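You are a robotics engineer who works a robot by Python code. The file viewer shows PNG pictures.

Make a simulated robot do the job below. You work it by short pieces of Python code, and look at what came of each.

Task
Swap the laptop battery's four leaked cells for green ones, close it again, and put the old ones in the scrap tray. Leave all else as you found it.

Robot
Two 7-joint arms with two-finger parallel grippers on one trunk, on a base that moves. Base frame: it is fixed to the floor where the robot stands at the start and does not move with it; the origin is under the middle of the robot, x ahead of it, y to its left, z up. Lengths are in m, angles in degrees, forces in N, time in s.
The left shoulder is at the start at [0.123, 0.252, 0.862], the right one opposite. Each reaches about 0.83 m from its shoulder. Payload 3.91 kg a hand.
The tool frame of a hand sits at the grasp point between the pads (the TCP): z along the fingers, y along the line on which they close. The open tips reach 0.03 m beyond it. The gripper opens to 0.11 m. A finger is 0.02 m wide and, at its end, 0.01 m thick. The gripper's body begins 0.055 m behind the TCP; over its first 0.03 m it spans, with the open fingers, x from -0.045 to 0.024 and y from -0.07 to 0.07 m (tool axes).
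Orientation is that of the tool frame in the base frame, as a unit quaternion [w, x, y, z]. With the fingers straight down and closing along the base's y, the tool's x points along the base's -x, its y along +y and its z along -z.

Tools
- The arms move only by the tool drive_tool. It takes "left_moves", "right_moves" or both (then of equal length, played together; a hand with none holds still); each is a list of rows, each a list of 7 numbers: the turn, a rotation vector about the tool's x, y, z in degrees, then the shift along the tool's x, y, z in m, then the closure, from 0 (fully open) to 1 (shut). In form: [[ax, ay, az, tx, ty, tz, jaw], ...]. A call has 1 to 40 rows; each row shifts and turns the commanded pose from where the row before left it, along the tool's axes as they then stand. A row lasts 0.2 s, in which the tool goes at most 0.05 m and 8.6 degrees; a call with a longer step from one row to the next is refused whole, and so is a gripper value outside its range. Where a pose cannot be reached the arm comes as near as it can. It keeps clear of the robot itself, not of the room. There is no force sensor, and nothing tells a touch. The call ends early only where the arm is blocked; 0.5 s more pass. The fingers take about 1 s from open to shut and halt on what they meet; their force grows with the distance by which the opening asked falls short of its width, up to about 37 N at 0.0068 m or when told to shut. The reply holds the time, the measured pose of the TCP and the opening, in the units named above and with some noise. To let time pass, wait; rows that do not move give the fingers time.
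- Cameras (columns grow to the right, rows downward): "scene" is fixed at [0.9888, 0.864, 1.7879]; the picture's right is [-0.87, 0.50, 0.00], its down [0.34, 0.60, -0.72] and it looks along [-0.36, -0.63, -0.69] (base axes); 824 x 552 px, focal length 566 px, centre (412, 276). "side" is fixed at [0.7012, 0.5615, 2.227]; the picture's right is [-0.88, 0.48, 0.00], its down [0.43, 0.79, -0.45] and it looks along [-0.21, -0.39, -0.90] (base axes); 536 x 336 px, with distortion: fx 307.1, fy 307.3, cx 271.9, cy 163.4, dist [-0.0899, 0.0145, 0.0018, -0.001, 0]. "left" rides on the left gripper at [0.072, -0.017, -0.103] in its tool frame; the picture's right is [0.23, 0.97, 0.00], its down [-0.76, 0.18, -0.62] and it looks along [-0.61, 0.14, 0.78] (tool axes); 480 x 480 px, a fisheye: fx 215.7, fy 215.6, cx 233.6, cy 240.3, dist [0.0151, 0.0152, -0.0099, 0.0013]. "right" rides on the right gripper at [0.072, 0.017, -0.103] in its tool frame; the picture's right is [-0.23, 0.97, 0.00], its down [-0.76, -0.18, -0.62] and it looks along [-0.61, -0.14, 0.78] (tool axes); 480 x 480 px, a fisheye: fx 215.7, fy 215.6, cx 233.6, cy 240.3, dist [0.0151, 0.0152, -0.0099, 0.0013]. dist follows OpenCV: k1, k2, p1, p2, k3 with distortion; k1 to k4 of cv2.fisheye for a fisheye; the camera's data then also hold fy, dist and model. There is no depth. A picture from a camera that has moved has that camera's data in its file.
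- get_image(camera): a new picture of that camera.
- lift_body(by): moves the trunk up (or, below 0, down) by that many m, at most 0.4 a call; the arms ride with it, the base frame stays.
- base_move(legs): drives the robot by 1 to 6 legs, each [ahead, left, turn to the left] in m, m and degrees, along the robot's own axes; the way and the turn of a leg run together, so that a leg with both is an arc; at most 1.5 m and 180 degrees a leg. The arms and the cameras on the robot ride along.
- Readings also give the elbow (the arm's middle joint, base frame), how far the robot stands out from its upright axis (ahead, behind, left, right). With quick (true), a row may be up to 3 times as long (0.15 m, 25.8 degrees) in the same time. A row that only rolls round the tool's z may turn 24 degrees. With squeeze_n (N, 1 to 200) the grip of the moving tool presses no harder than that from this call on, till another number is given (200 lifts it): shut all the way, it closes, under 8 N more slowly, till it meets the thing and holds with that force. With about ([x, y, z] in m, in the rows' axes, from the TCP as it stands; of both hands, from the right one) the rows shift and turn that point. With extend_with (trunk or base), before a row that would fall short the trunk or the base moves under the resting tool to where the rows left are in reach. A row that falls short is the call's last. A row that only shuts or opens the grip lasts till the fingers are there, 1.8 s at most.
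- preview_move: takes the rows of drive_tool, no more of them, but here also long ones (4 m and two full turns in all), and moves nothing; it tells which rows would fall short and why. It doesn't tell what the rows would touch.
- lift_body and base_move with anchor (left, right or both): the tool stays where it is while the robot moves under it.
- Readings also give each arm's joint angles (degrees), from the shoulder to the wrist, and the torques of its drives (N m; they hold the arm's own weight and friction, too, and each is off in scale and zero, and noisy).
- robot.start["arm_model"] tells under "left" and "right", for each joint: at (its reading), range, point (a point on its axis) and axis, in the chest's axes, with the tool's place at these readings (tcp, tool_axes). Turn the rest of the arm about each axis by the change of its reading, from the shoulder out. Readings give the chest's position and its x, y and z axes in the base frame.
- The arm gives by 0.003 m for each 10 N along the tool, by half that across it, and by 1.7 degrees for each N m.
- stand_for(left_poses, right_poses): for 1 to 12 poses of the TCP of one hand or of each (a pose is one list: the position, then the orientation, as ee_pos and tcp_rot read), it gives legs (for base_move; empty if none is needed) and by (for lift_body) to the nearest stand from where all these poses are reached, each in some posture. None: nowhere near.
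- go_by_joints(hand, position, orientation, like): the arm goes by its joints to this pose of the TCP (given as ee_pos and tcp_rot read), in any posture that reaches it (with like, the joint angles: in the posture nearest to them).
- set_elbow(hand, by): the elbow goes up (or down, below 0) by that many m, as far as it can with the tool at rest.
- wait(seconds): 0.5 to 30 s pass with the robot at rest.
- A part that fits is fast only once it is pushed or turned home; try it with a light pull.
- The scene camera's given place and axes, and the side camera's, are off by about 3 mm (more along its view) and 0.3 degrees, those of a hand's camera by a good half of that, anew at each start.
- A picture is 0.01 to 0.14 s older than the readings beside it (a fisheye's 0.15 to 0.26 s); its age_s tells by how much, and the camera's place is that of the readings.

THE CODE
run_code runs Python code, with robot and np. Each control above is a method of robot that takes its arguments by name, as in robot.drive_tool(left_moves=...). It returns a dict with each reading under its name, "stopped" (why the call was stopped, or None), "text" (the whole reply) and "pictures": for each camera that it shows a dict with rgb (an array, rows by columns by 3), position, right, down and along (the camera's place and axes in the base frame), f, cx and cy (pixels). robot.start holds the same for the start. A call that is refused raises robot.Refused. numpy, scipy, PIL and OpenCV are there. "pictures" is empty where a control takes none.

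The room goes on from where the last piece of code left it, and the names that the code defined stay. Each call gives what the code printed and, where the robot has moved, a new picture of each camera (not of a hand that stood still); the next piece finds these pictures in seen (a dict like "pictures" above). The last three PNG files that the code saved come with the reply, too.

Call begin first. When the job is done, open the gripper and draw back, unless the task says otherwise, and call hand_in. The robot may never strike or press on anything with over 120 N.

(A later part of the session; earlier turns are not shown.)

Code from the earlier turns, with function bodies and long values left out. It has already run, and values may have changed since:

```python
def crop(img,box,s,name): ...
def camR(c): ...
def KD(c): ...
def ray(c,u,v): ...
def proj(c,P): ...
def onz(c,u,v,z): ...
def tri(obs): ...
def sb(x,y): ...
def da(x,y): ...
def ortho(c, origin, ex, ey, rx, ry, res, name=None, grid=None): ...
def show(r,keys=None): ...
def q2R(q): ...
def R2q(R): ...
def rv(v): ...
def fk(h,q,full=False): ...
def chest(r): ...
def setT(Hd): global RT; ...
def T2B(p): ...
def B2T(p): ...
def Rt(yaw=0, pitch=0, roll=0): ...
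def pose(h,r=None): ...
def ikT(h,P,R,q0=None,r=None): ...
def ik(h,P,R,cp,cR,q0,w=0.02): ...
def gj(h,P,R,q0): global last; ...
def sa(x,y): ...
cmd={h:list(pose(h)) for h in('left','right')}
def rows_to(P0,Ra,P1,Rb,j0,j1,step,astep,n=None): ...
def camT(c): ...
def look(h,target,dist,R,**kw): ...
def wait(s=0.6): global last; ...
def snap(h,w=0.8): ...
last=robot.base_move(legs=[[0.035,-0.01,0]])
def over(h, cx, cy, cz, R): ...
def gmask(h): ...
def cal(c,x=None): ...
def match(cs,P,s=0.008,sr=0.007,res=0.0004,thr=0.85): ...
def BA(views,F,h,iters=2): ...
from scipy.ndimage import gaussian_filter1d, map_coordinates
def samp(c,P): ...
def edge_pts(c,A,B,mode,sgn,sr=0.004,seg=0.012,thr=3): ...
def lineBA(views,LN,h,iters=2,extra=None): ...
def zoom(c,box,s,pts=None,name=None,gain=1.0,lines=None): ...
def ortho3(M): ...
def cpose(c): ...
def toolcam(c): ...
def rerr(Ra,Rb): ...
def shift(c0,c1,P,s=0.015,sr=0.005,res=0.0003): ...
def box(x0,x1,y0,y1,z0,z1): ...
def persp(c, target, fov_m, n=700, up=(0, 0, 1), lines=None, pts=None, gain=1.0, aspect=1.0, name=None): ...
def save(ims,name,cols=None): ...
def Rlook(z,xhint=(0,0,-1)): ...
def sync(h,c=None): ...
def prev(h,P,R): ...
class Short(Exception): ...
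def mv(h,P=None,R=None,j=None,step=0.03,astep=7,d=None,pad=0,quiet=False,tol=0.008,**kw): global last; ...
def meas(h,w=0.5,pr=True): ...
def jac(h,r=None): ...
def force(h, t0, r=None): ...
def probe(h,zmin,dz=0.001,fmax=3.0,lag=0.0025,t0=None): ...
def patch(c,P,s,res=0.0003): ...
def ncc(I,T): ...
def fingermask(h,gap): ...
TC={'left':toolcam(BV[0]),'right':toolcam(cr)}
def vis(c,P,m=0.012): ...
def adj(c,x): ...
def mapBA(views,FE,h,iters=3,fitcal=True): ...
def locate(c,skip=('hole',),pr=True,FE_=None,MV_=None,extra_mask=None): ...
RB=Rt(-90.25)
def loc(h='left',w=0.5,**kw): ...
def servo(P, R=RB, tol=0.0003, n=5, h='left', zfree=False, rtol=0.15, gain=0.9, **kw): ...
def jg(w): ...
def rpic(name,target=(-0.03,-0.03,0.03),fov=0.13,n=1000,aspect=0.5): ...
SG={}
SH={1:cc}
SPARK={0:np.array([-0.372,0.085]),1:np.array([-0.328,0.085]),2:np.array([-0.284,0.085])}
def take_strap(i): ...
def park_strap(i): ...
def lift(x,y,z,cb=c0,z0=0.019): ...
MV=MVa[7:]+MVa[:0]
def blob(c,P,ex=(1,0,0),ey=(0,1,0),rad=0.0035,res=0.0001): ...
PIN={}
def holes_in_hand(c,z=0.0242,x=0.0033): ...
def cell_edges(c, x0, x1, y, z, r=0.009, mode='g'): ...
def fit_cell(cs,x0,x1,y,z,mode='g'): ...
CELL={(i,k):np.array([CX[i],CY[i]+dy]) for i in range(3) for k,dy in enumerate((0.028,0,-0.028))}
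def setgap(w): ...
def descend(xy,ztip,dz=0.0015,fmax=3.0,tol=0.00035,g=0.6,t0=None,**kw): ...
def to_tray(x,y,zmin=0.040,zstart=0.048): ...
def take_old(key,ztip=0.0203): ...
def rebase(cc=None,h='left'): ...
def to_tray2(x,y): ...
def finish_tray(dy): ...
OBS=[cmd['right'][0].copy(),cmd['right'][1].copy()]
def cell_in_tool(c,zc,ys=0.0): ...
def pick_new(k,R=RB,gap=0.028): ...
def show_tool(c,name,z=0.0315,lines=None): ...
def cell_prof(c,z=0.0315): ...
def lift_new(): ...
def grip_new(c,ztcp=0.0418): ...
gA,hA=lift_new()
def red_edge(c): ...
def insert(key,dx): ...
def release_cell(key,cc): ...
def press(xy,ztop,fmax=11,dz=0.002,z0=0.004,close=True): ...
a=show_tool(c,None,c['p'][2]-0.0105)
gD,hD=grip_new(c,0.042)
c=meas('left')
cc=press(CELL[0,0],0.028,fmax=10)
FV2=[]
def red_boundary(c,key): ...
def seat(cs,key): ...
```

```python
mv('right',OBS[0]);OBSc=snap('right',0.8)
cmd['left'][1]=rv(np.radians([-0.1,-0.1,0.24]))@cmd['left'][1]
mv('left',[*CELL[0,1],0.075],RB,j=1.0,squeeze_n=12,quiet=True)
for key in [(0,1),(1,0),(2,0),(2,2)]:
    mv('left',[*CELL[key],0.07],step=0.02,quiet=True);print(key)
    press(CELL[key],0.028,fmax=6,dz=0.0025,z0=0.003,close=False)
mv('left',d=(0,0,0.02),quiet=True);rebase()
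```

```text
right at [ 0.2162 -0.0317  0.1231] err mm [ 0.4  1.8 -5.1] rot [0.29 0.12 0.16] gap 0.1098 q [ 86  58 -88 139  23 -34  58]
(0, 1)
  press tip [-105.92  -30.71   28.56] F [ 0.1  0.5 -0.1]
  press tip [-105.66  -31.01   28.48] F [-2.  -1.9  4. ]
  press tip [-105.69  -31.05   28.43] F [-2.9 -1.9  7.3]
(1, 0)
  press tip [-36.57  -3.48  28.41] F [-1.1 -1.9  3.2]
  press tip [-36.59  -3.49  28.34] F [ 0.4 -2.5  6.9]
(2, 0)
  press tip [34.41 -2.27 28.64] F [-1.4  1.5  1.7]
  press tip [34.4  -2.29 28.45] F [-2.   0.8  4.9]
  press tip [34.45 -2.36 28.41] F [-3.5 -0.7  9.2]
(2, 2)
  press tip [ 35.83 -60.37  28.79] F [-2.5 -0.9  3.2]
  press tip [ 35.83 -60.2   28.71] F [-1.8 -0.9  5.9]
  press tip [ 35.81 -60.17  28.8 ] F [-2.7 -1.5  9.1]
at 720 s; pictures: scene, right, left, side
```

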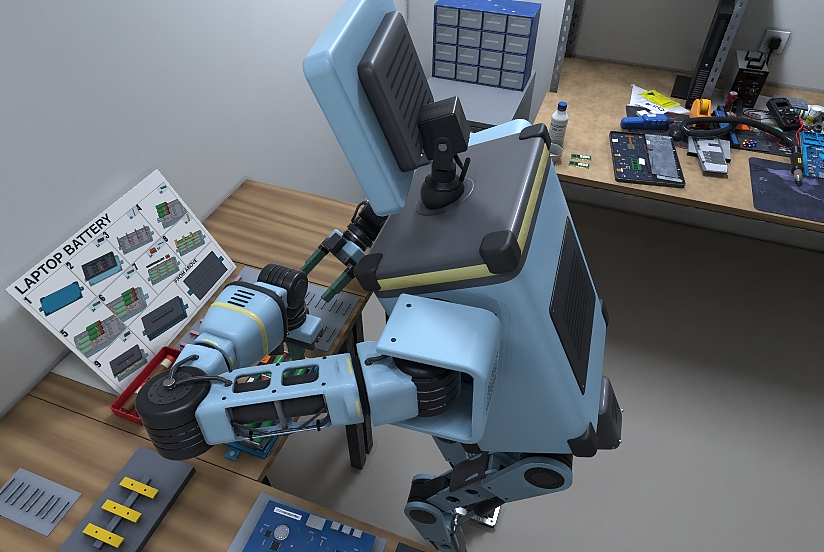

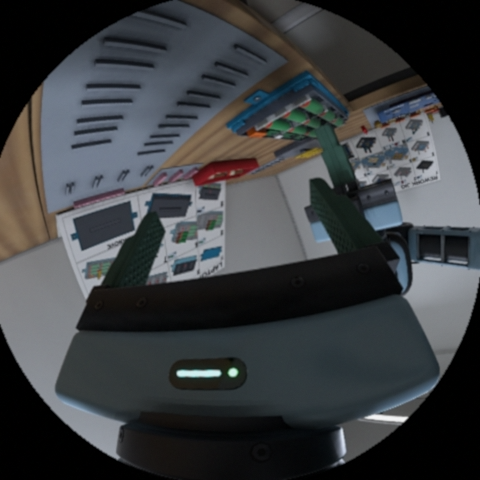

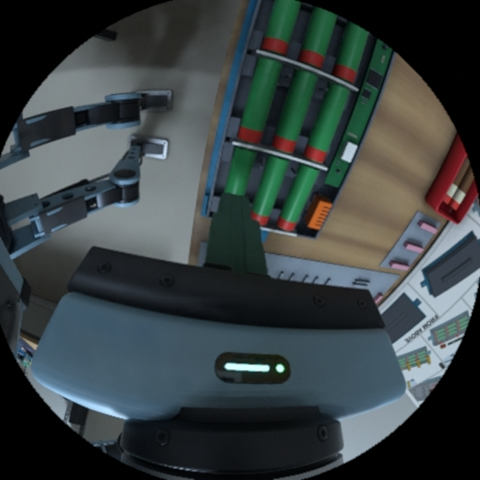

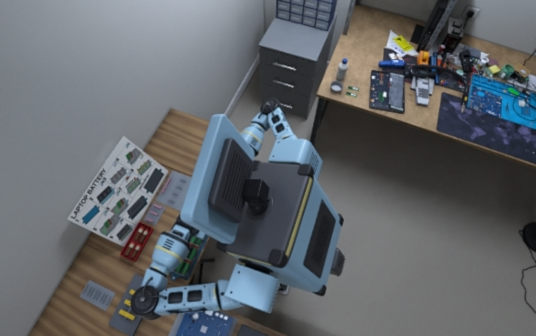

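```python
def holes3(c,z=0.0242,x=0.0033,y=0.0):
    t=TC['left'].copy();t['rgb']=c['rgb'];hh=np.array([(x,y+0.014,z),(x,y-0.014,z)])
    hh=np.array([blob(t,p,rad=0.005)[0] for p in hh])
    for it in range(3):
        hh=np.array([blob(t,p)[0] for p in hh]);s=0.028/np.linalg.norm(hh[0]-hh[1]);hh=t['position']+(hh-t['position'])*s
    return hh
STRAPMASK=[[(x,y,z) for x in(-0.007,0.014) for y in(-0.037,0.037) for z in(0.023,0.028)]]
for i in range(3):
    cc=locate(SG[i]['raw'],extra_mask=STRAPMASK)
    for nm,src in(('seated',SG[i]),('lifted',SH[i])):
        hh=holes3(src);W=cc['P']+hh@cc['R'].T
        print(i,nm,(hh.mean(0)*1000).round(2),((W-np.array([PIN[i,0],PIN[i,1]]))*1000).round(2).ravel())
def over_strap(i):
    mv('left',[cmd['left'][0][0],cmd['left'][0][1],0.10],quiet=True)
    mv('left',[*SPARK[i],0.10],RB,j=jg(0.082),squeeze_n=200,step=0.03,quiet=True)
    mv('left',[*SPARK[i],0.066],step=0.007,quiet=True)
    for n in range(4):
        c=meas('left',pr=False);z=c['p'][2]-0.0295
        hh=holes3(c,z,0.003);m=hh.mean(0);print('holes',(m*1000).round(2),'yaw',np.degrees(np.arctan2(*(hh[0]-hh[1])[:2])).round(2),'z by reading',(z*1000).round(1))
        e=m-[0.0035,0,0.0242]
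        if n==0: e[2]=min(e[2],0.007)
        if n>0 and np.abs(e).max()<0.0006: break
        e[2]=min(e[2],c['p'][2]-0.0522)
        mv('left',d=cmd['left'][1]@e*np.array([0.8,0.8,1]),step=0.002,quiet=True)
    return c
c=over_strap(2)
```

```text
loc n=7 med 0.12 TCP [-128.34  -30.87   56.21] tip [-128.51  -30.9    23.21] -cmd [-1.   -0.38  0.24] rot [-0.13 -0.05 -0.09] gap 0.0716
0 seated [ 3.39 -0.06 24.36] [-0.23 -0.41  0.76 -0.43 -0.44  0.62]
0 lifted [ 3.43 -0.06 24.44] [-0.13 -0.41  0.68 -0.62 -0.44  0.55]
loc n=18 med 0.13 TCP [-57.04 -31.5   55.38] tip [-57.25 -31.51  22.38] -cmd [-0.85 -0.37 -0.54] rot [-0.08  0.   -0.06] gap 0.0718
1 seated [ 3.61  0.11 24.23] [ 0.29 -0.53  0.14  0.24 -0.51  0.27]
1 lifted [ 3.91 -0.01 24.05] [ 0.02 -0.65  0.32 -0.1  -0.63  0.45]
loc n=9 med 0.08 TCP [ 12.62 -31.74  55.38] tip [ 12.36 -31.75  22.38] -cmd [-0.42 -1.34 -0.41] rot [-0.08  0.08  0.04] gap 0.0716
2 seated [ 3.49 -0.09 23.48] [-0.4  -0.56  0.78 -0.44 -0.54  0.9 ]
2 lifted [ 3.32 -0.06 24.18] [-0.19 -0.54  0.09 -0.32 -0.51  0.21]
holes [ 5.79 -2.41 36.32] yaw -0.16 z by reading 36.5
holes [ 3.19  0.41 29.64] yaw -0.36 z by reading 30.0
holes [ 3.22  1.1  24.57] yaw 0.08 z by reading 23.8
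holes [ 4.59 -0.43 24.1 ] yaw -0.18 z by reading 24.4
at 730 s; pictures: scene, left, side
```

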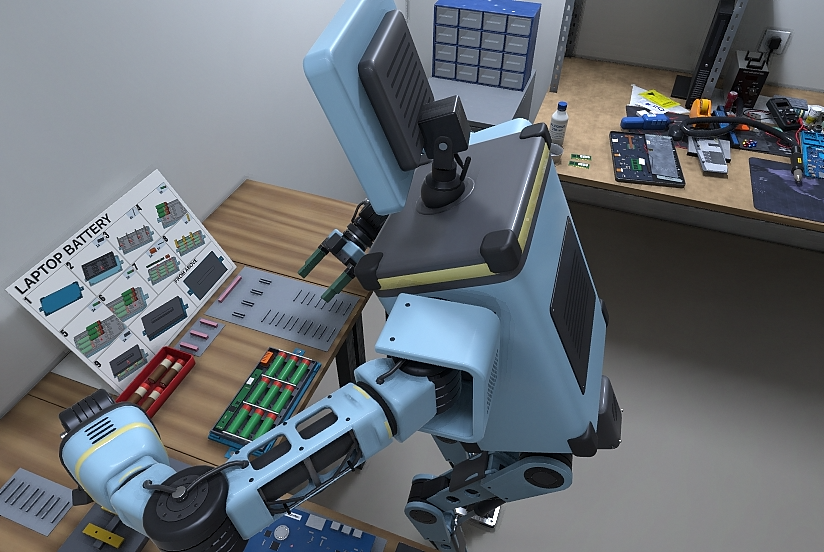

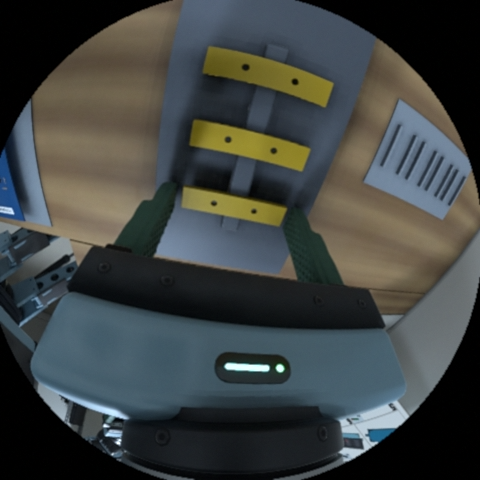

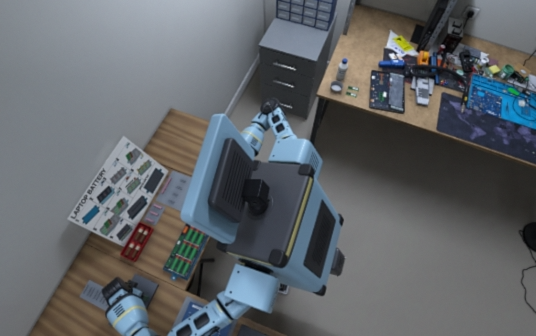

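```python
def grip_strap():
    mv('left',j=1.0,squeeze_n=20,quiet=True);wait(0.5)
    assert 0.069<last['left_finger_gap']<0.074
    mv('left',d=(0,0,0.01),step=0.003,quiet=True)
    mv('left',[cmd['left'][0][0],cmd['left'][0][1],0.10],step=0.012,quiet=True)
    c=meas('left');print(holes3(c)*1000);return c
def hover(i):
    pm=(PIN[i,0]+PIN[i,1])/2
    mv('left',[pm[0]+0.004,pm[1],0.09],step=0.025,quiet=True)
    mv('left',[pm[0]+0.004,pm[1],0.075],step=0.005,quiet=True)
    cc=loc(extra_mask=STRAPMASK);hh=holes3(cc);print(hh*1000)
    lines=[[PIN[i,k]*[1,1,0]+[0,0,0.018],PIN[i,k]*[1,1,0]+[0,0,0.030]] for k in(0,1)]
    save([persp(cc,pm-[0,0,0.003],0.06,1200,up=(1,0,0),gain=1.8,aspect=0.45,lines=l) for l in(None,lines)],'a.png',1)
    return cc,hh
c=grip_strap()
cc,hh=hover(2)
```

```text
left meas [-284.2   83.9  100.3] -cmd [ 2.  -0.1  0.3] rot [-0.12  0.05 -0.04] gap 0.0717 tq [9.71, -0.49, 5.52, -0.18, -0.04, 0.0, 0.1]
[[  3.2291  13.9853  24.1081]
 [  3.1571 -14.0146  24.1081]]
loc n=13 med 0.06 TCP [ 13.69 -30.91  75.28] tip [ 13.73 -30.89  42.28] -cmd [0.33 0.34 0.28] rot [ 0.04 -0.07 -0.09] gap 0.0717
[[  3.2768  13.9821  23.6481]
 [  3.2706 -14.0179  23.6481]]
at 739 s; pictures: scene, left, side, a.png
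```

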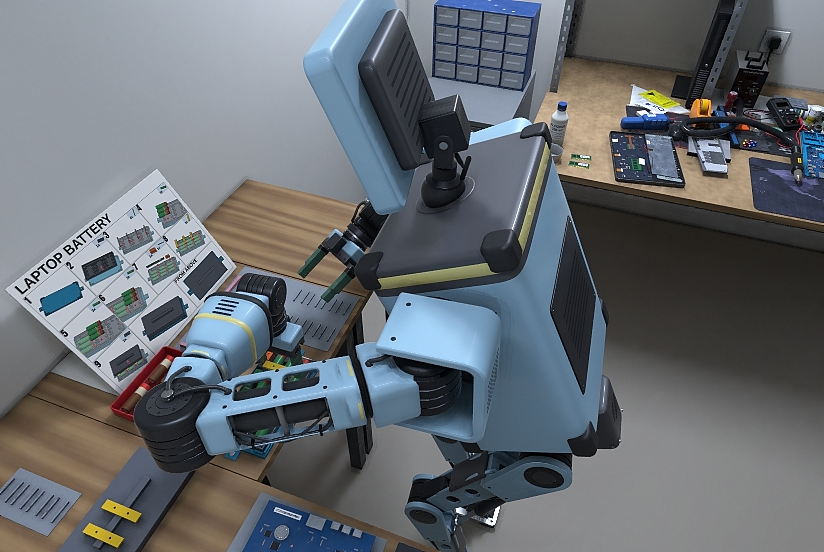

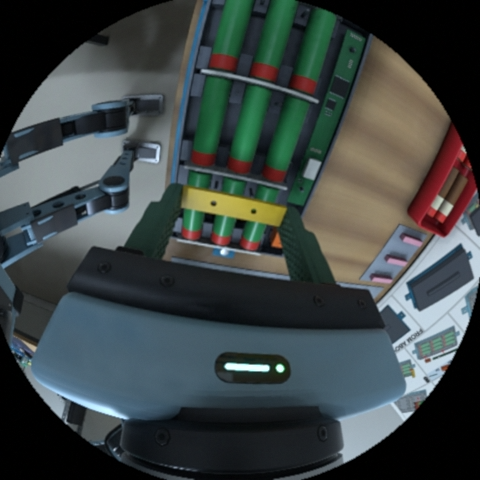

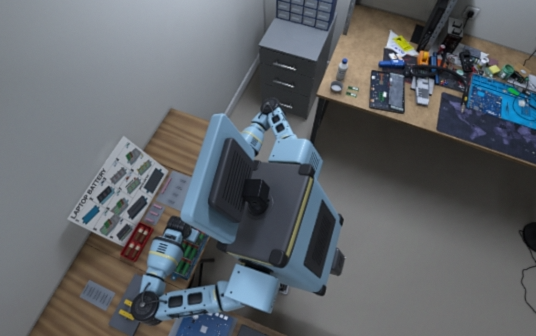

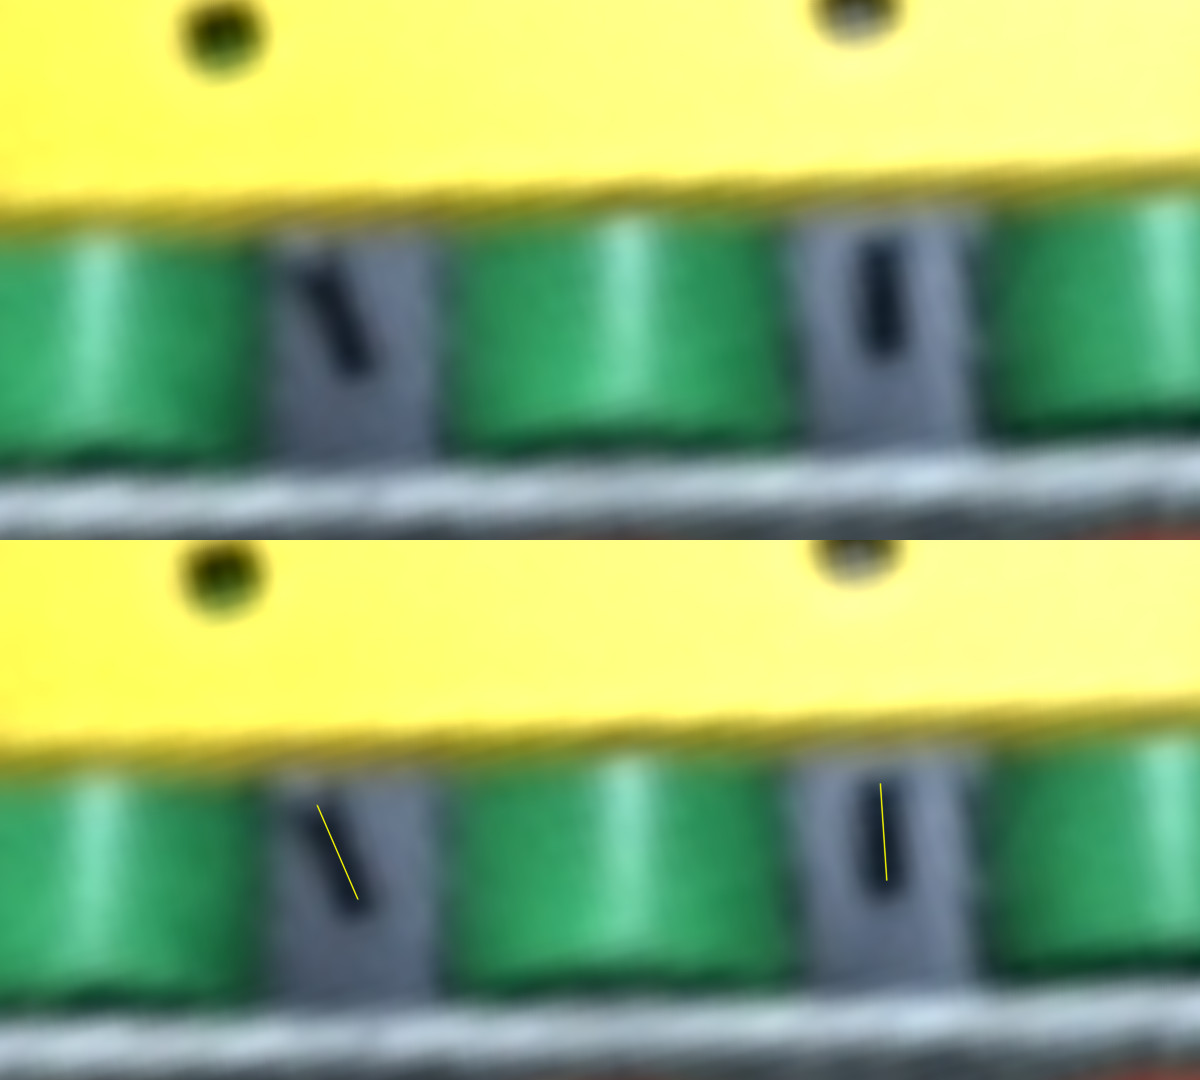

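```python
def strap_state(i,hh):
    cc=loc(pr=False,extra_mask=STRAPMASK);W=cc['P']+hh@cc['R'].T;Pn=np.array([PIN[i,0],PIN[i,1]])+[-0.0001,0.0001,0]
    e=(Pn-W);yaw=np.degrees((e[1,0]-e[0,0])/0.028)
    return cc,e.mean(0),yaw
def seat_strap(i,hh):
    cc,e,yaw=strap_state(i,hh)
    mv('left',d=(e[0]*0.7,e[1]*0.7,e[2]+0.006),step=0.003,quiet=True)
    for n in range(8):
        cc,e,yaw=strap_state(i,hh);print(' hover e',(e*1000).round(2),'yaw',round(yaw,2))
        if np.abs(e[:2]).max()<0.0003 and -0.0052<e[2]<-0.0036: break
        R_=rv([0,0,np.radians(yaw*0.7)])@cmd['left'][1] if abs(yaw)>0.4 else None
        mv('left',None,R_,d=(e[0]*0.55,e[1]*0.55,(e[2]+0.0044)*0.6),quiet=True)
    t0=last['left_joint torques']
    for n in range(14):
        mv('left',d=(e[0]*0.4,e[1]*0.4,-0.0008),quiet=True)
        cc,e,yaw=strap_state(i,hh);F=force('left',t0);print(' down e',(e*1000).round(2),'yaw',round(yaw,2),'F',F.round(1))
        if F[2]>3: break
    pm=(PIN[i,0]+PIN[i,1])/2
    save([persp(cc,pm,0.10,1000,up=(1,0,0),gain=1.3,aspect=0.45),rpic(None,pm,0.12,aspect=0.5)],'a.png',1)
    print('in hand now',(holes3(cc).mean(0)*1000).round(2))
    return cc,e
hh=(hh+holes3(c))/2
cc,e=seat_strap(2,hh)
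```

```text
hover e [-0.33 -0.6  -5.75] yaw -0.12
 hover e [ 0.49 -0.1  -5.64] yaw -0.06
 hover e [ 0.57 -0.16 -4.47] yaw -0.09
 hover e [ 0.5  -0.14 -4.49] yaw -0.07
 hover e [-0.51  0.91 -3.88] yaw -0.11
 hover e [-0.07  0.1  -3.64] yaw -0.08
 down e [-0.1   0.11 -3.64] yaw -0.08 F [-0.5 -0.2  0.3]
 down e [-0.1   0.05 -2.67] yaw -0.11 F [-0.9 -0.4  0.6]
 down e [-0.21  0.03 -1.49] yaw -0.13 F [-0.5 -0.4  0.3]
 down e [-0.19  0.15 -0.43] yaw -0.11 F [-0.4 -0.2  0.1]
 down e [-0.2   0.04  0.12] yaw -0.12 F [-0.5 -0.1  1.4]
 down e [-0.2   0.04  0.12] yaw -0.12 F [-0.4  0.2  1.5]
 down e [0.2  0.14 0.07] yaw -0.06 F [0.6 0.5 1.9]
 down e [0.19 0.13 0.11] yaw -0.08 F [-0.6 -0.2  3.9]
in hand now [ 3.18 -0.02 23.39]
at 753 s; pictures: scene, left, side, a.png
```

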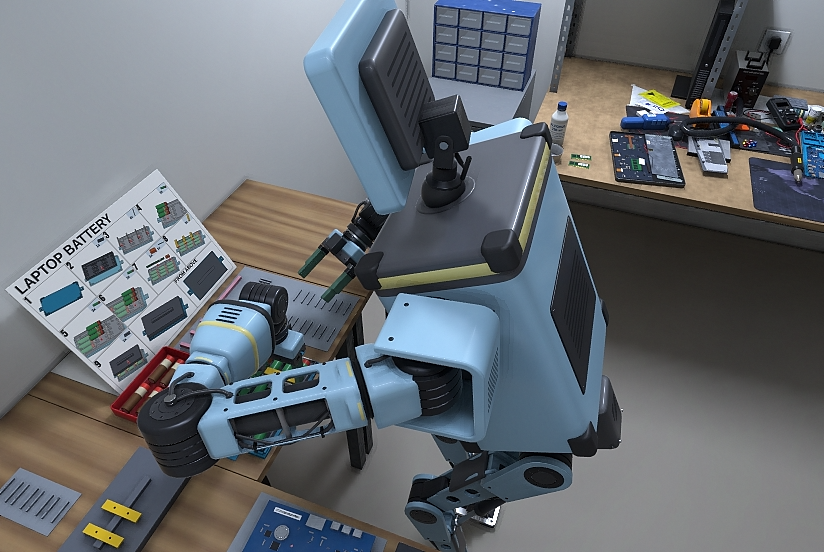

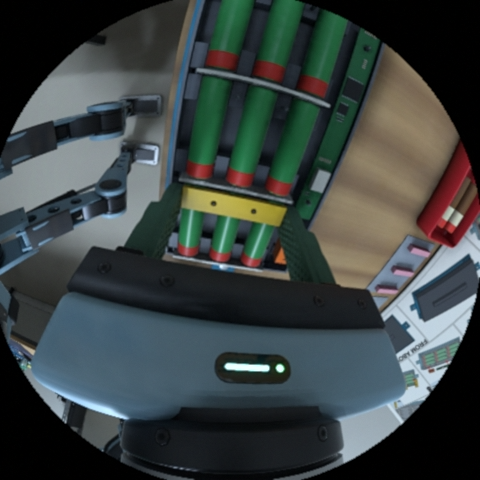

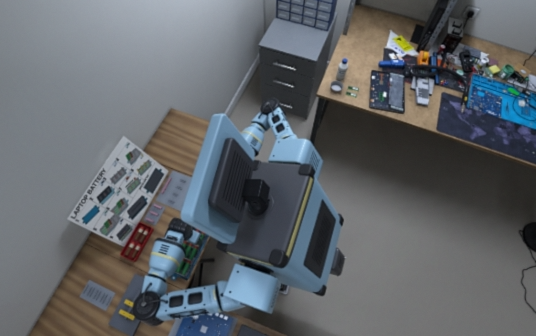

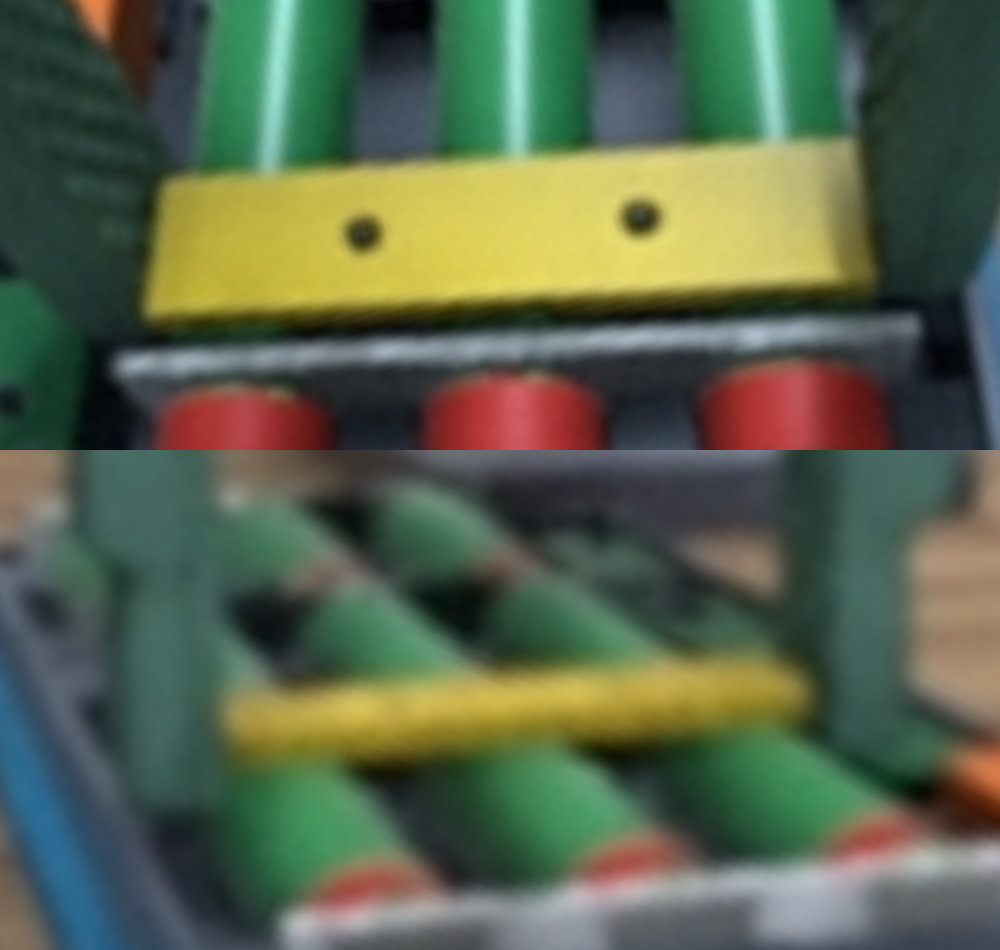

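```python
def release_strap():
    mv('left',d=(0,0,-0.0015),quiet=True)
    mv('left',d=(0,0,0.004),step=0.002,quiet=True)
    mv('left',j=jg(0.080),quiet=True);wait(0.5)
    mv('left',d=(0,0,0.02),step=0.004,quiet=True);cc=loc();rebase(cc);return cc
cc=release_strap()
ortho(cc,(0,0,0.031),[1,0,0],[0,1,0],(-0.085,0.09),(-0.085,0.04),0.0002,'b.png',0.01)
c=over_strap(1)
c=grip_strap()
cc,hh=hover(1)
```

```text
loc n=14 med 0.12 TCP [ 12.66 -31.16  75.91] tip [ 12.67 -31.2   42.91] -cmd [0.1  0.07 0.55] rot [-0.09 -0.01 -0.08] gap 0.0796
holes [ 5.83 -1.26 35.64] yaw 0.04 z by reading 35.5
holes [ 3.7  -0.44 28.48] yaw -0.08 z by reading 29.2
holes [ 2.84  0.85 25.31] yaw 0.23 z by reading 24.8
holes [ 4.14 -0.24 23.2 ] yaw 0.03 z by reading 24.8
left meas [-330.8   83.8  100. ] -cmd [-0.8 -0.3 -0. ] rot [ 0.03  0.15 -0.12] gap 0.0715 tq [9.5, -0.31, 5.54, -0.23, -0.05, 0.03, 0.1]
[[  2.4341  13.9254  25.257 ]
 [  2.341  -14.0744  25.257 ]]
loc n=23 med 0.17 TCP [-56.65 -31.61  75.82] tip [-56.71 -31.67  42.82] -cmd [ 0.42 -0.79  0.82] rot [-0.1   0.1  -0.13] gap 0.0715
[[  2.424   13.9095  24.7064]
 [  2.4949 -14.0904  24.7064]]
at 776 s; pictures: scene, left, side, b.png, a.png
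```

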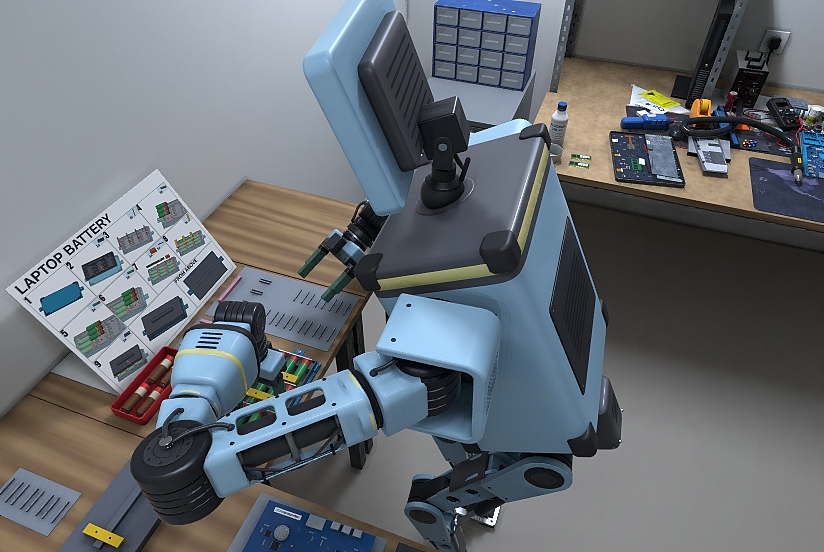

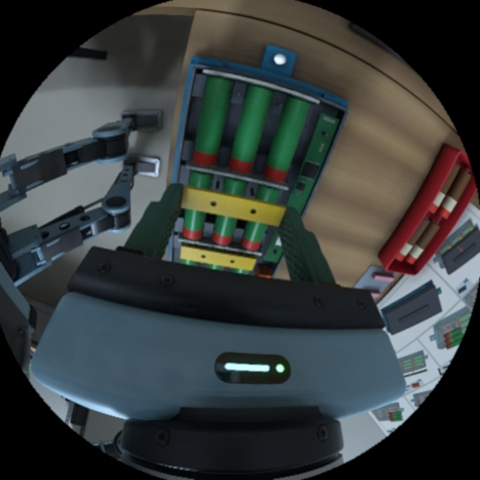

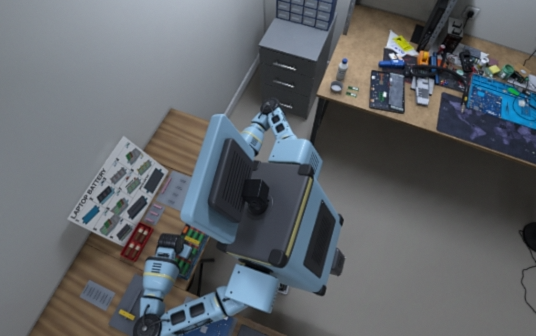

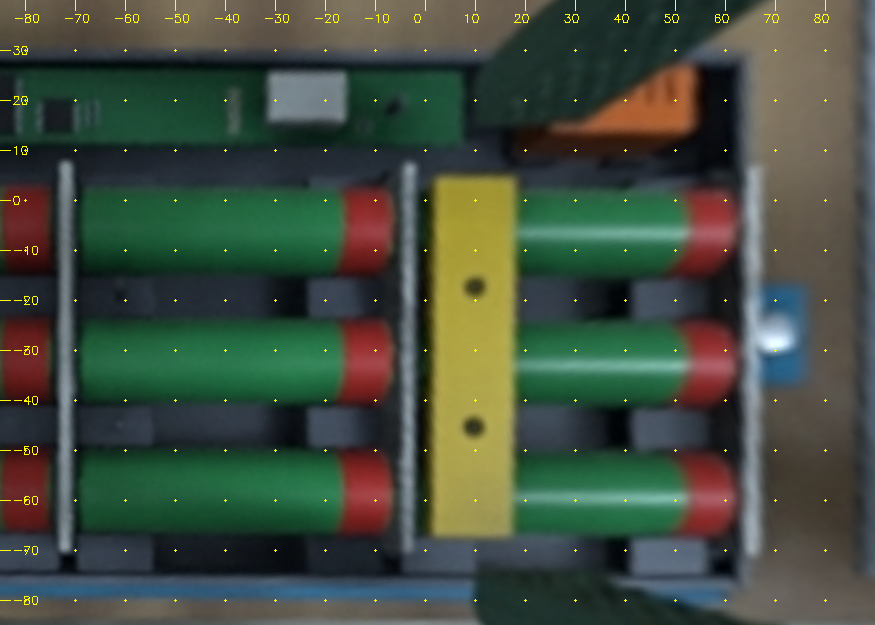

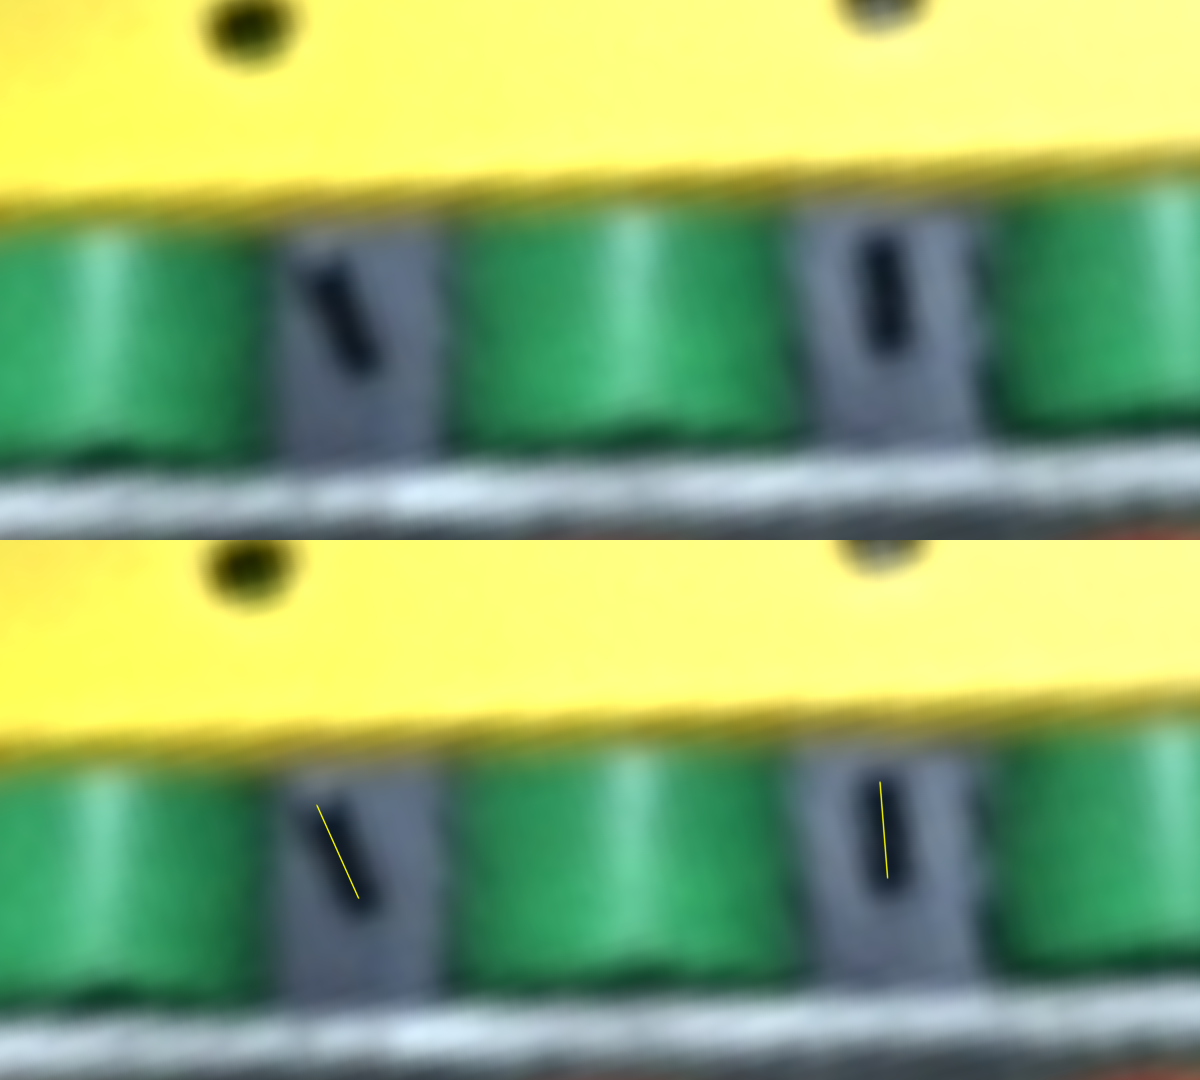

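```python
hh=(hh+holes3(c))/2
cc,e=seat_strap(1,hh)
```

```text
hover e [-0.54 -0.94 -5.28] yaw 0.15
 hover e [ 0.43 -0.62 -4.52] yaw 0.11
 hover e [ 0.37 -0.63 -4.5 ] yaw 0.11
 hover e [-0.89  0.12 -4.54] yaw 0.16
 hover e [-0.05  0.43 -4.49] yaw 0.17
 hover e [ 0.02  0.45 -4.5 ] yaw 0.17
 hover e [-0.54 -0.43 -3.79] yaw 0.12
 hover e [ 0.29 -0.09 -3.77] yaw 0.18
 down e [ 0.39  0.   -3.71] yaw 0.18 F [-0.4 -0.2 -0.1]
 down e [ 0.31  0.15 -3.66] yaw 0.18 F [-0.4 -0.2 -0.6]
 down e [ 0.16  0.41 -2.36] yaw 0.16 F [-0.7  0.4 -0.4]
 down e [ 0.15  0.53 -1.33] yaw 0.18 F [-0.8  0.  -0.5]
 down e [ 0.14  0.52 -0.55] yaw 0.17 F [-0.8  0.5 -0. ]
 down e [ 0.13  0.52 -0.52] yaw 0.16 F [-0.6 -0.   1.5]
 down e [ 0.12  0.49 -0.49] yaw 0.13 F [-1.5  1.1  2.6]
 down e [ 0.01  0.4  -0.66] yaw 0.12 F [-2.9 -1.7  5.3]
in hand now [ 2.13 -0.05 25.02]
at 791 s; pictures: scene, left, side, a.png
```

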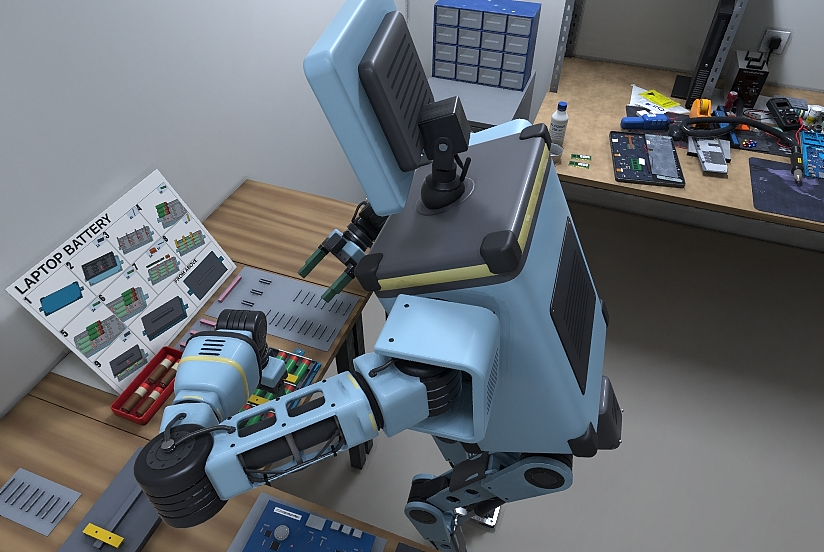

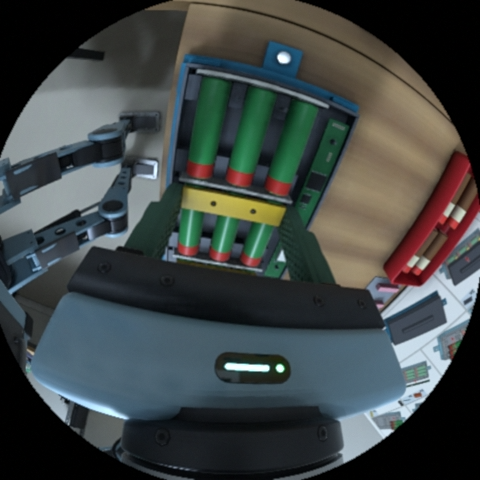

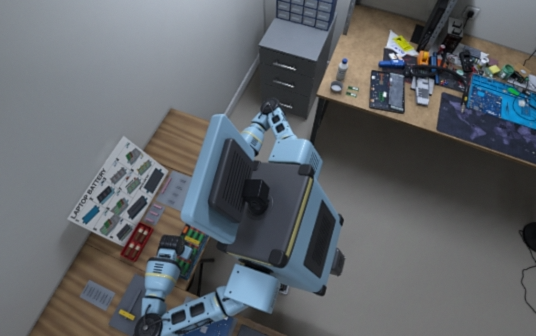

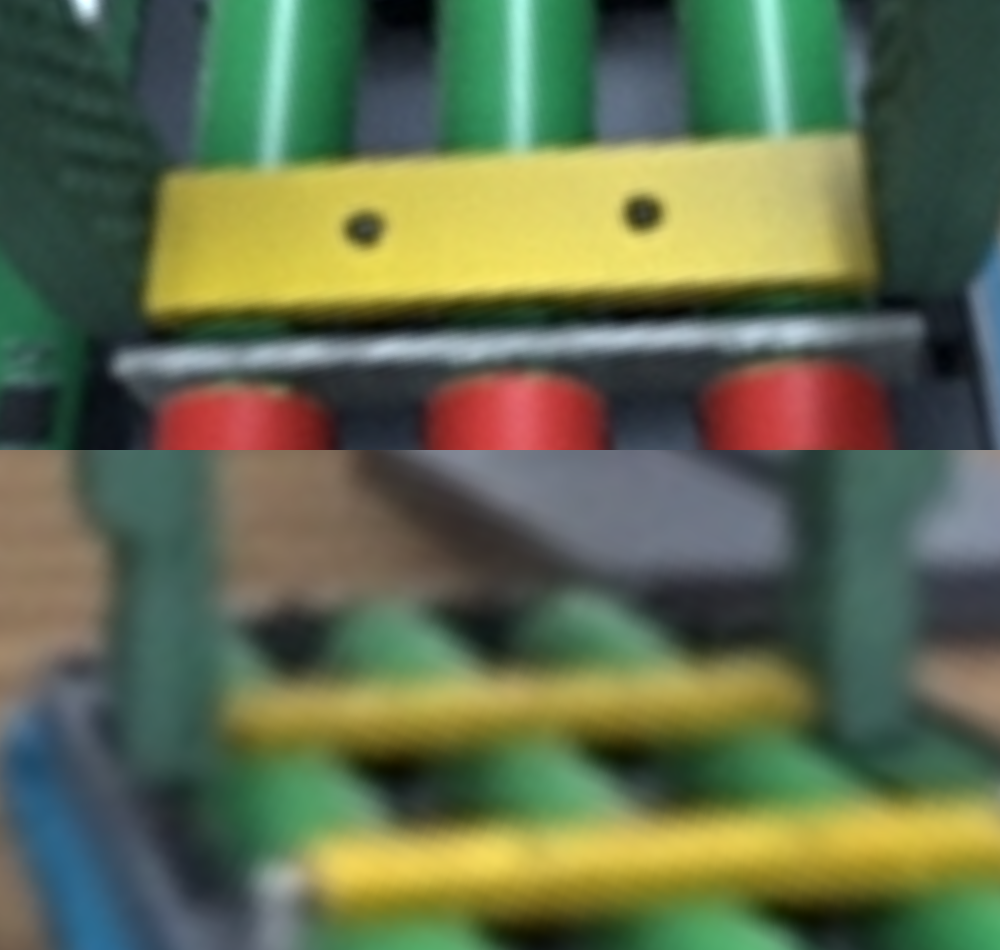

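```python
cc=release_strap()
ortho(cc,(0,0,0.031),[1,0,0],[0,1,0],(-0.155,0.03),(-0.085,0.04),0.0002,'b.png',0.01)
c=over_strap(0)
c=grip_strap()
cc,hh=hover(0)
```

```text
loc n=24 med 0.14 TCP [-58.69 -30.27  77.56] tip [-58.8  -30.31  44.56] -cmd [-0.22 -0.14  1.04] rot [-0.07  0.19 -0.13] gap 0.0796
holes [ 4.5  -0.26 35.56] yaw -0.34 z by reading 35.8
holes [ 4.2  -0.87 29.29] yaw -0.06 z by reading 29.9
holes [ 3.26 -0.72 23.25] yaw -0.13 z by reading 24.3
holes [ 3.29 -0.64 24.24] yaw -0.17 z by reading 24.6
left meas [-373.5   82.5   98.1] -cmd [-0.5 -0.6 -1.9] rot [-0.13  0.18 -0.12] gap 0.0719 tq [9.43, -0.54, 5.47, -0.29, -0.04, 0.01, 0.09]
[[  4.6247  13.9356  24.0216]
 [  4.8016 -14.0638  24.0216]]
loc n=13 med 0.12 TCP [-126.63  -29.78   74.67] tip [-126.72  -29.9    41.67] -cmd [ 0.9   0.71 -0.33] rot [-0.21  0.16 -0.16] gap 0.0719
[[  4.7342  13.935   23.4505]
 [  5.0202 -14.0636  23.4505]]
at 813 s; pictures: scene, left, side, b.png, a.png
```

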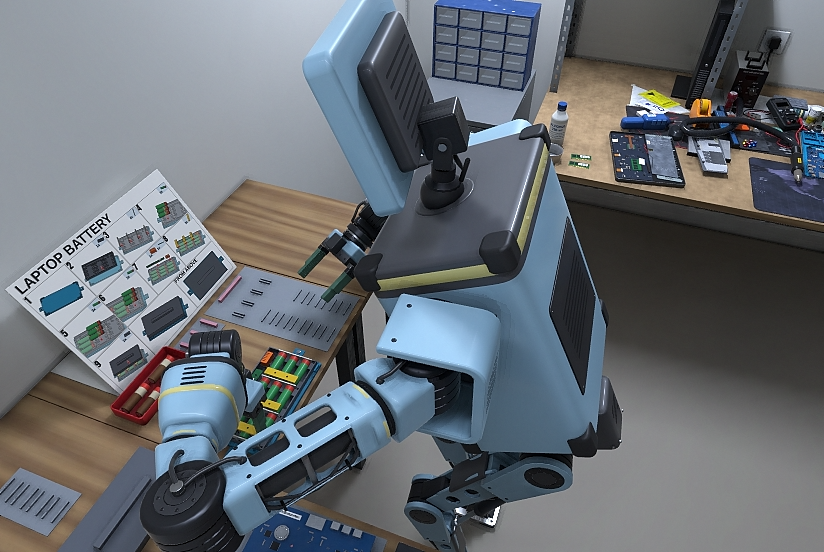

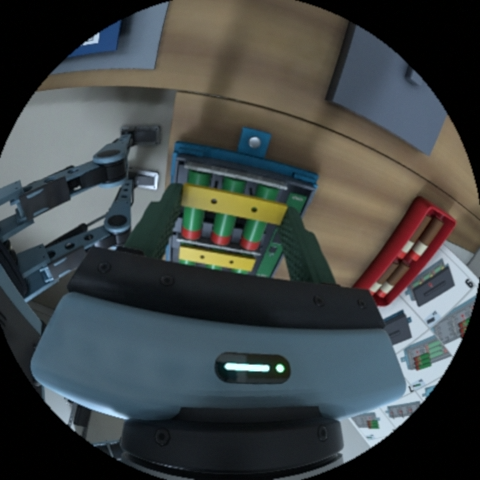

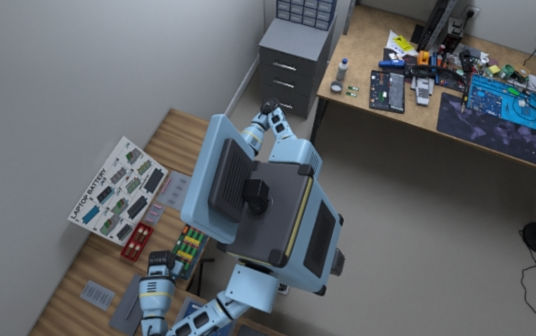

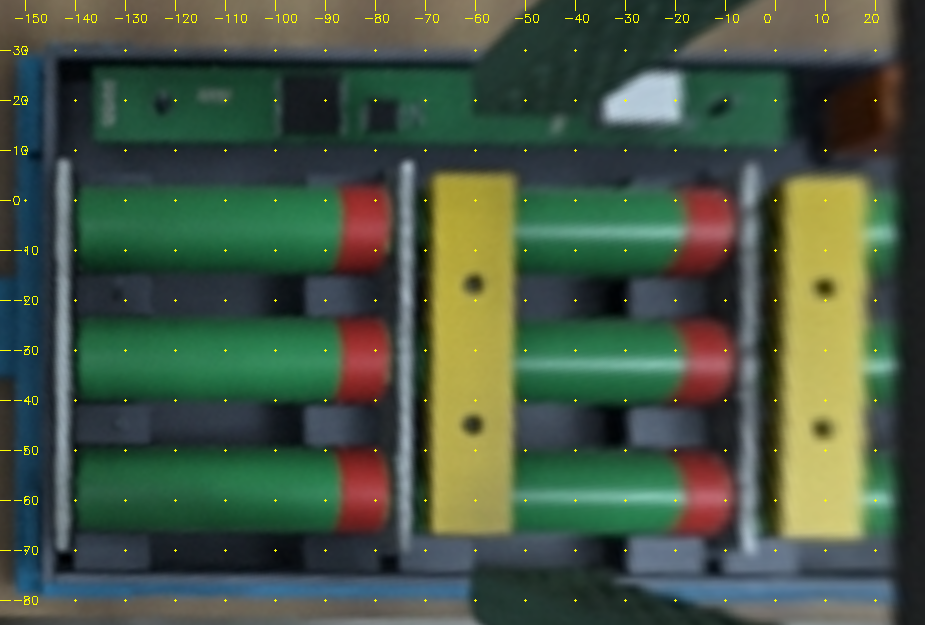

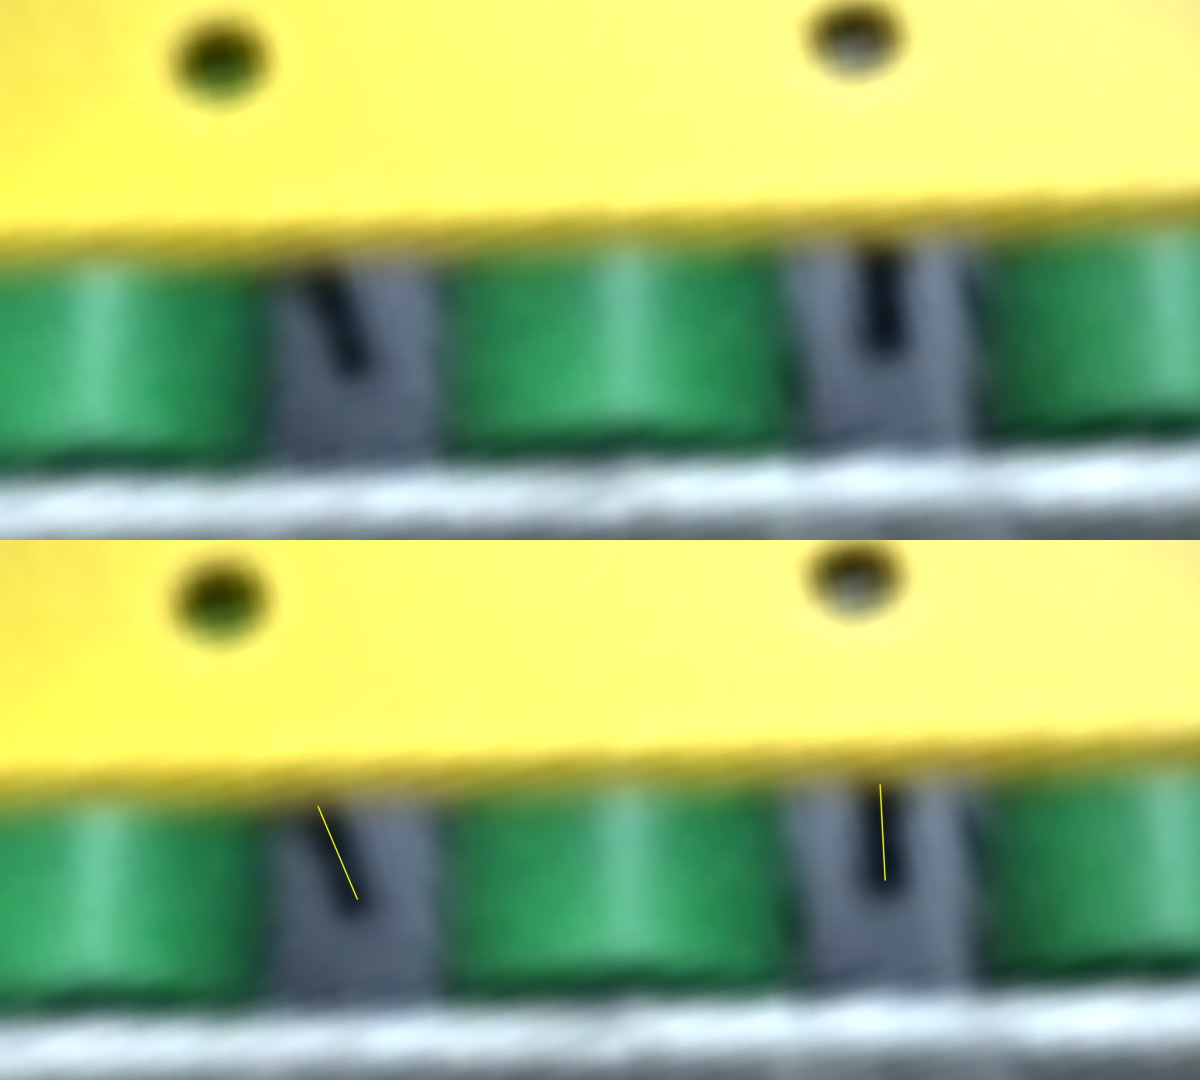

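```python
hh=(hh+holes3(c))/2
cc,e=seat_strap(0,hh)
```

```text
hover e [-0.59  1.14 -5.53] yaw 0.7
 hover e [ 0.65  0.6  -5.77] yaw 0.23
 hover e [-0.28  0.17 -4.4 ] yaw 0.18
 down e [-0.01 -0.77 -4.28] yaw 0.23 F [-0.4 -0.2  0.3]
 down e [-0.04 -0.49 -2.76] yaw 0.22 F [-0.6 -0.8  0.4]
 down e [-0.06 -0.41 -1.81] yaw 0.21 F [-0.1 -0.1 -0.1]
 down e [-0.05 -0.41 -1.8 ] yaw 0.21 F [ 0.2  0.2 -0.1]
 down e [ 0.01 -0.34 -0.59] yaw 0.23 F [-0.4 -0.  -0.1]
 down e [-0.07 -0.12 -0.65] yaw 0.25 F [-0.3  2.   1.1]
 down e [ 0.07  0.01 -0.69] yaw 0.27 F [0.8 0.3 3.4]
in hand now [ 4.42 -0.06 24.01]
at 824 s; pictures: scene, left, side, a.png
```

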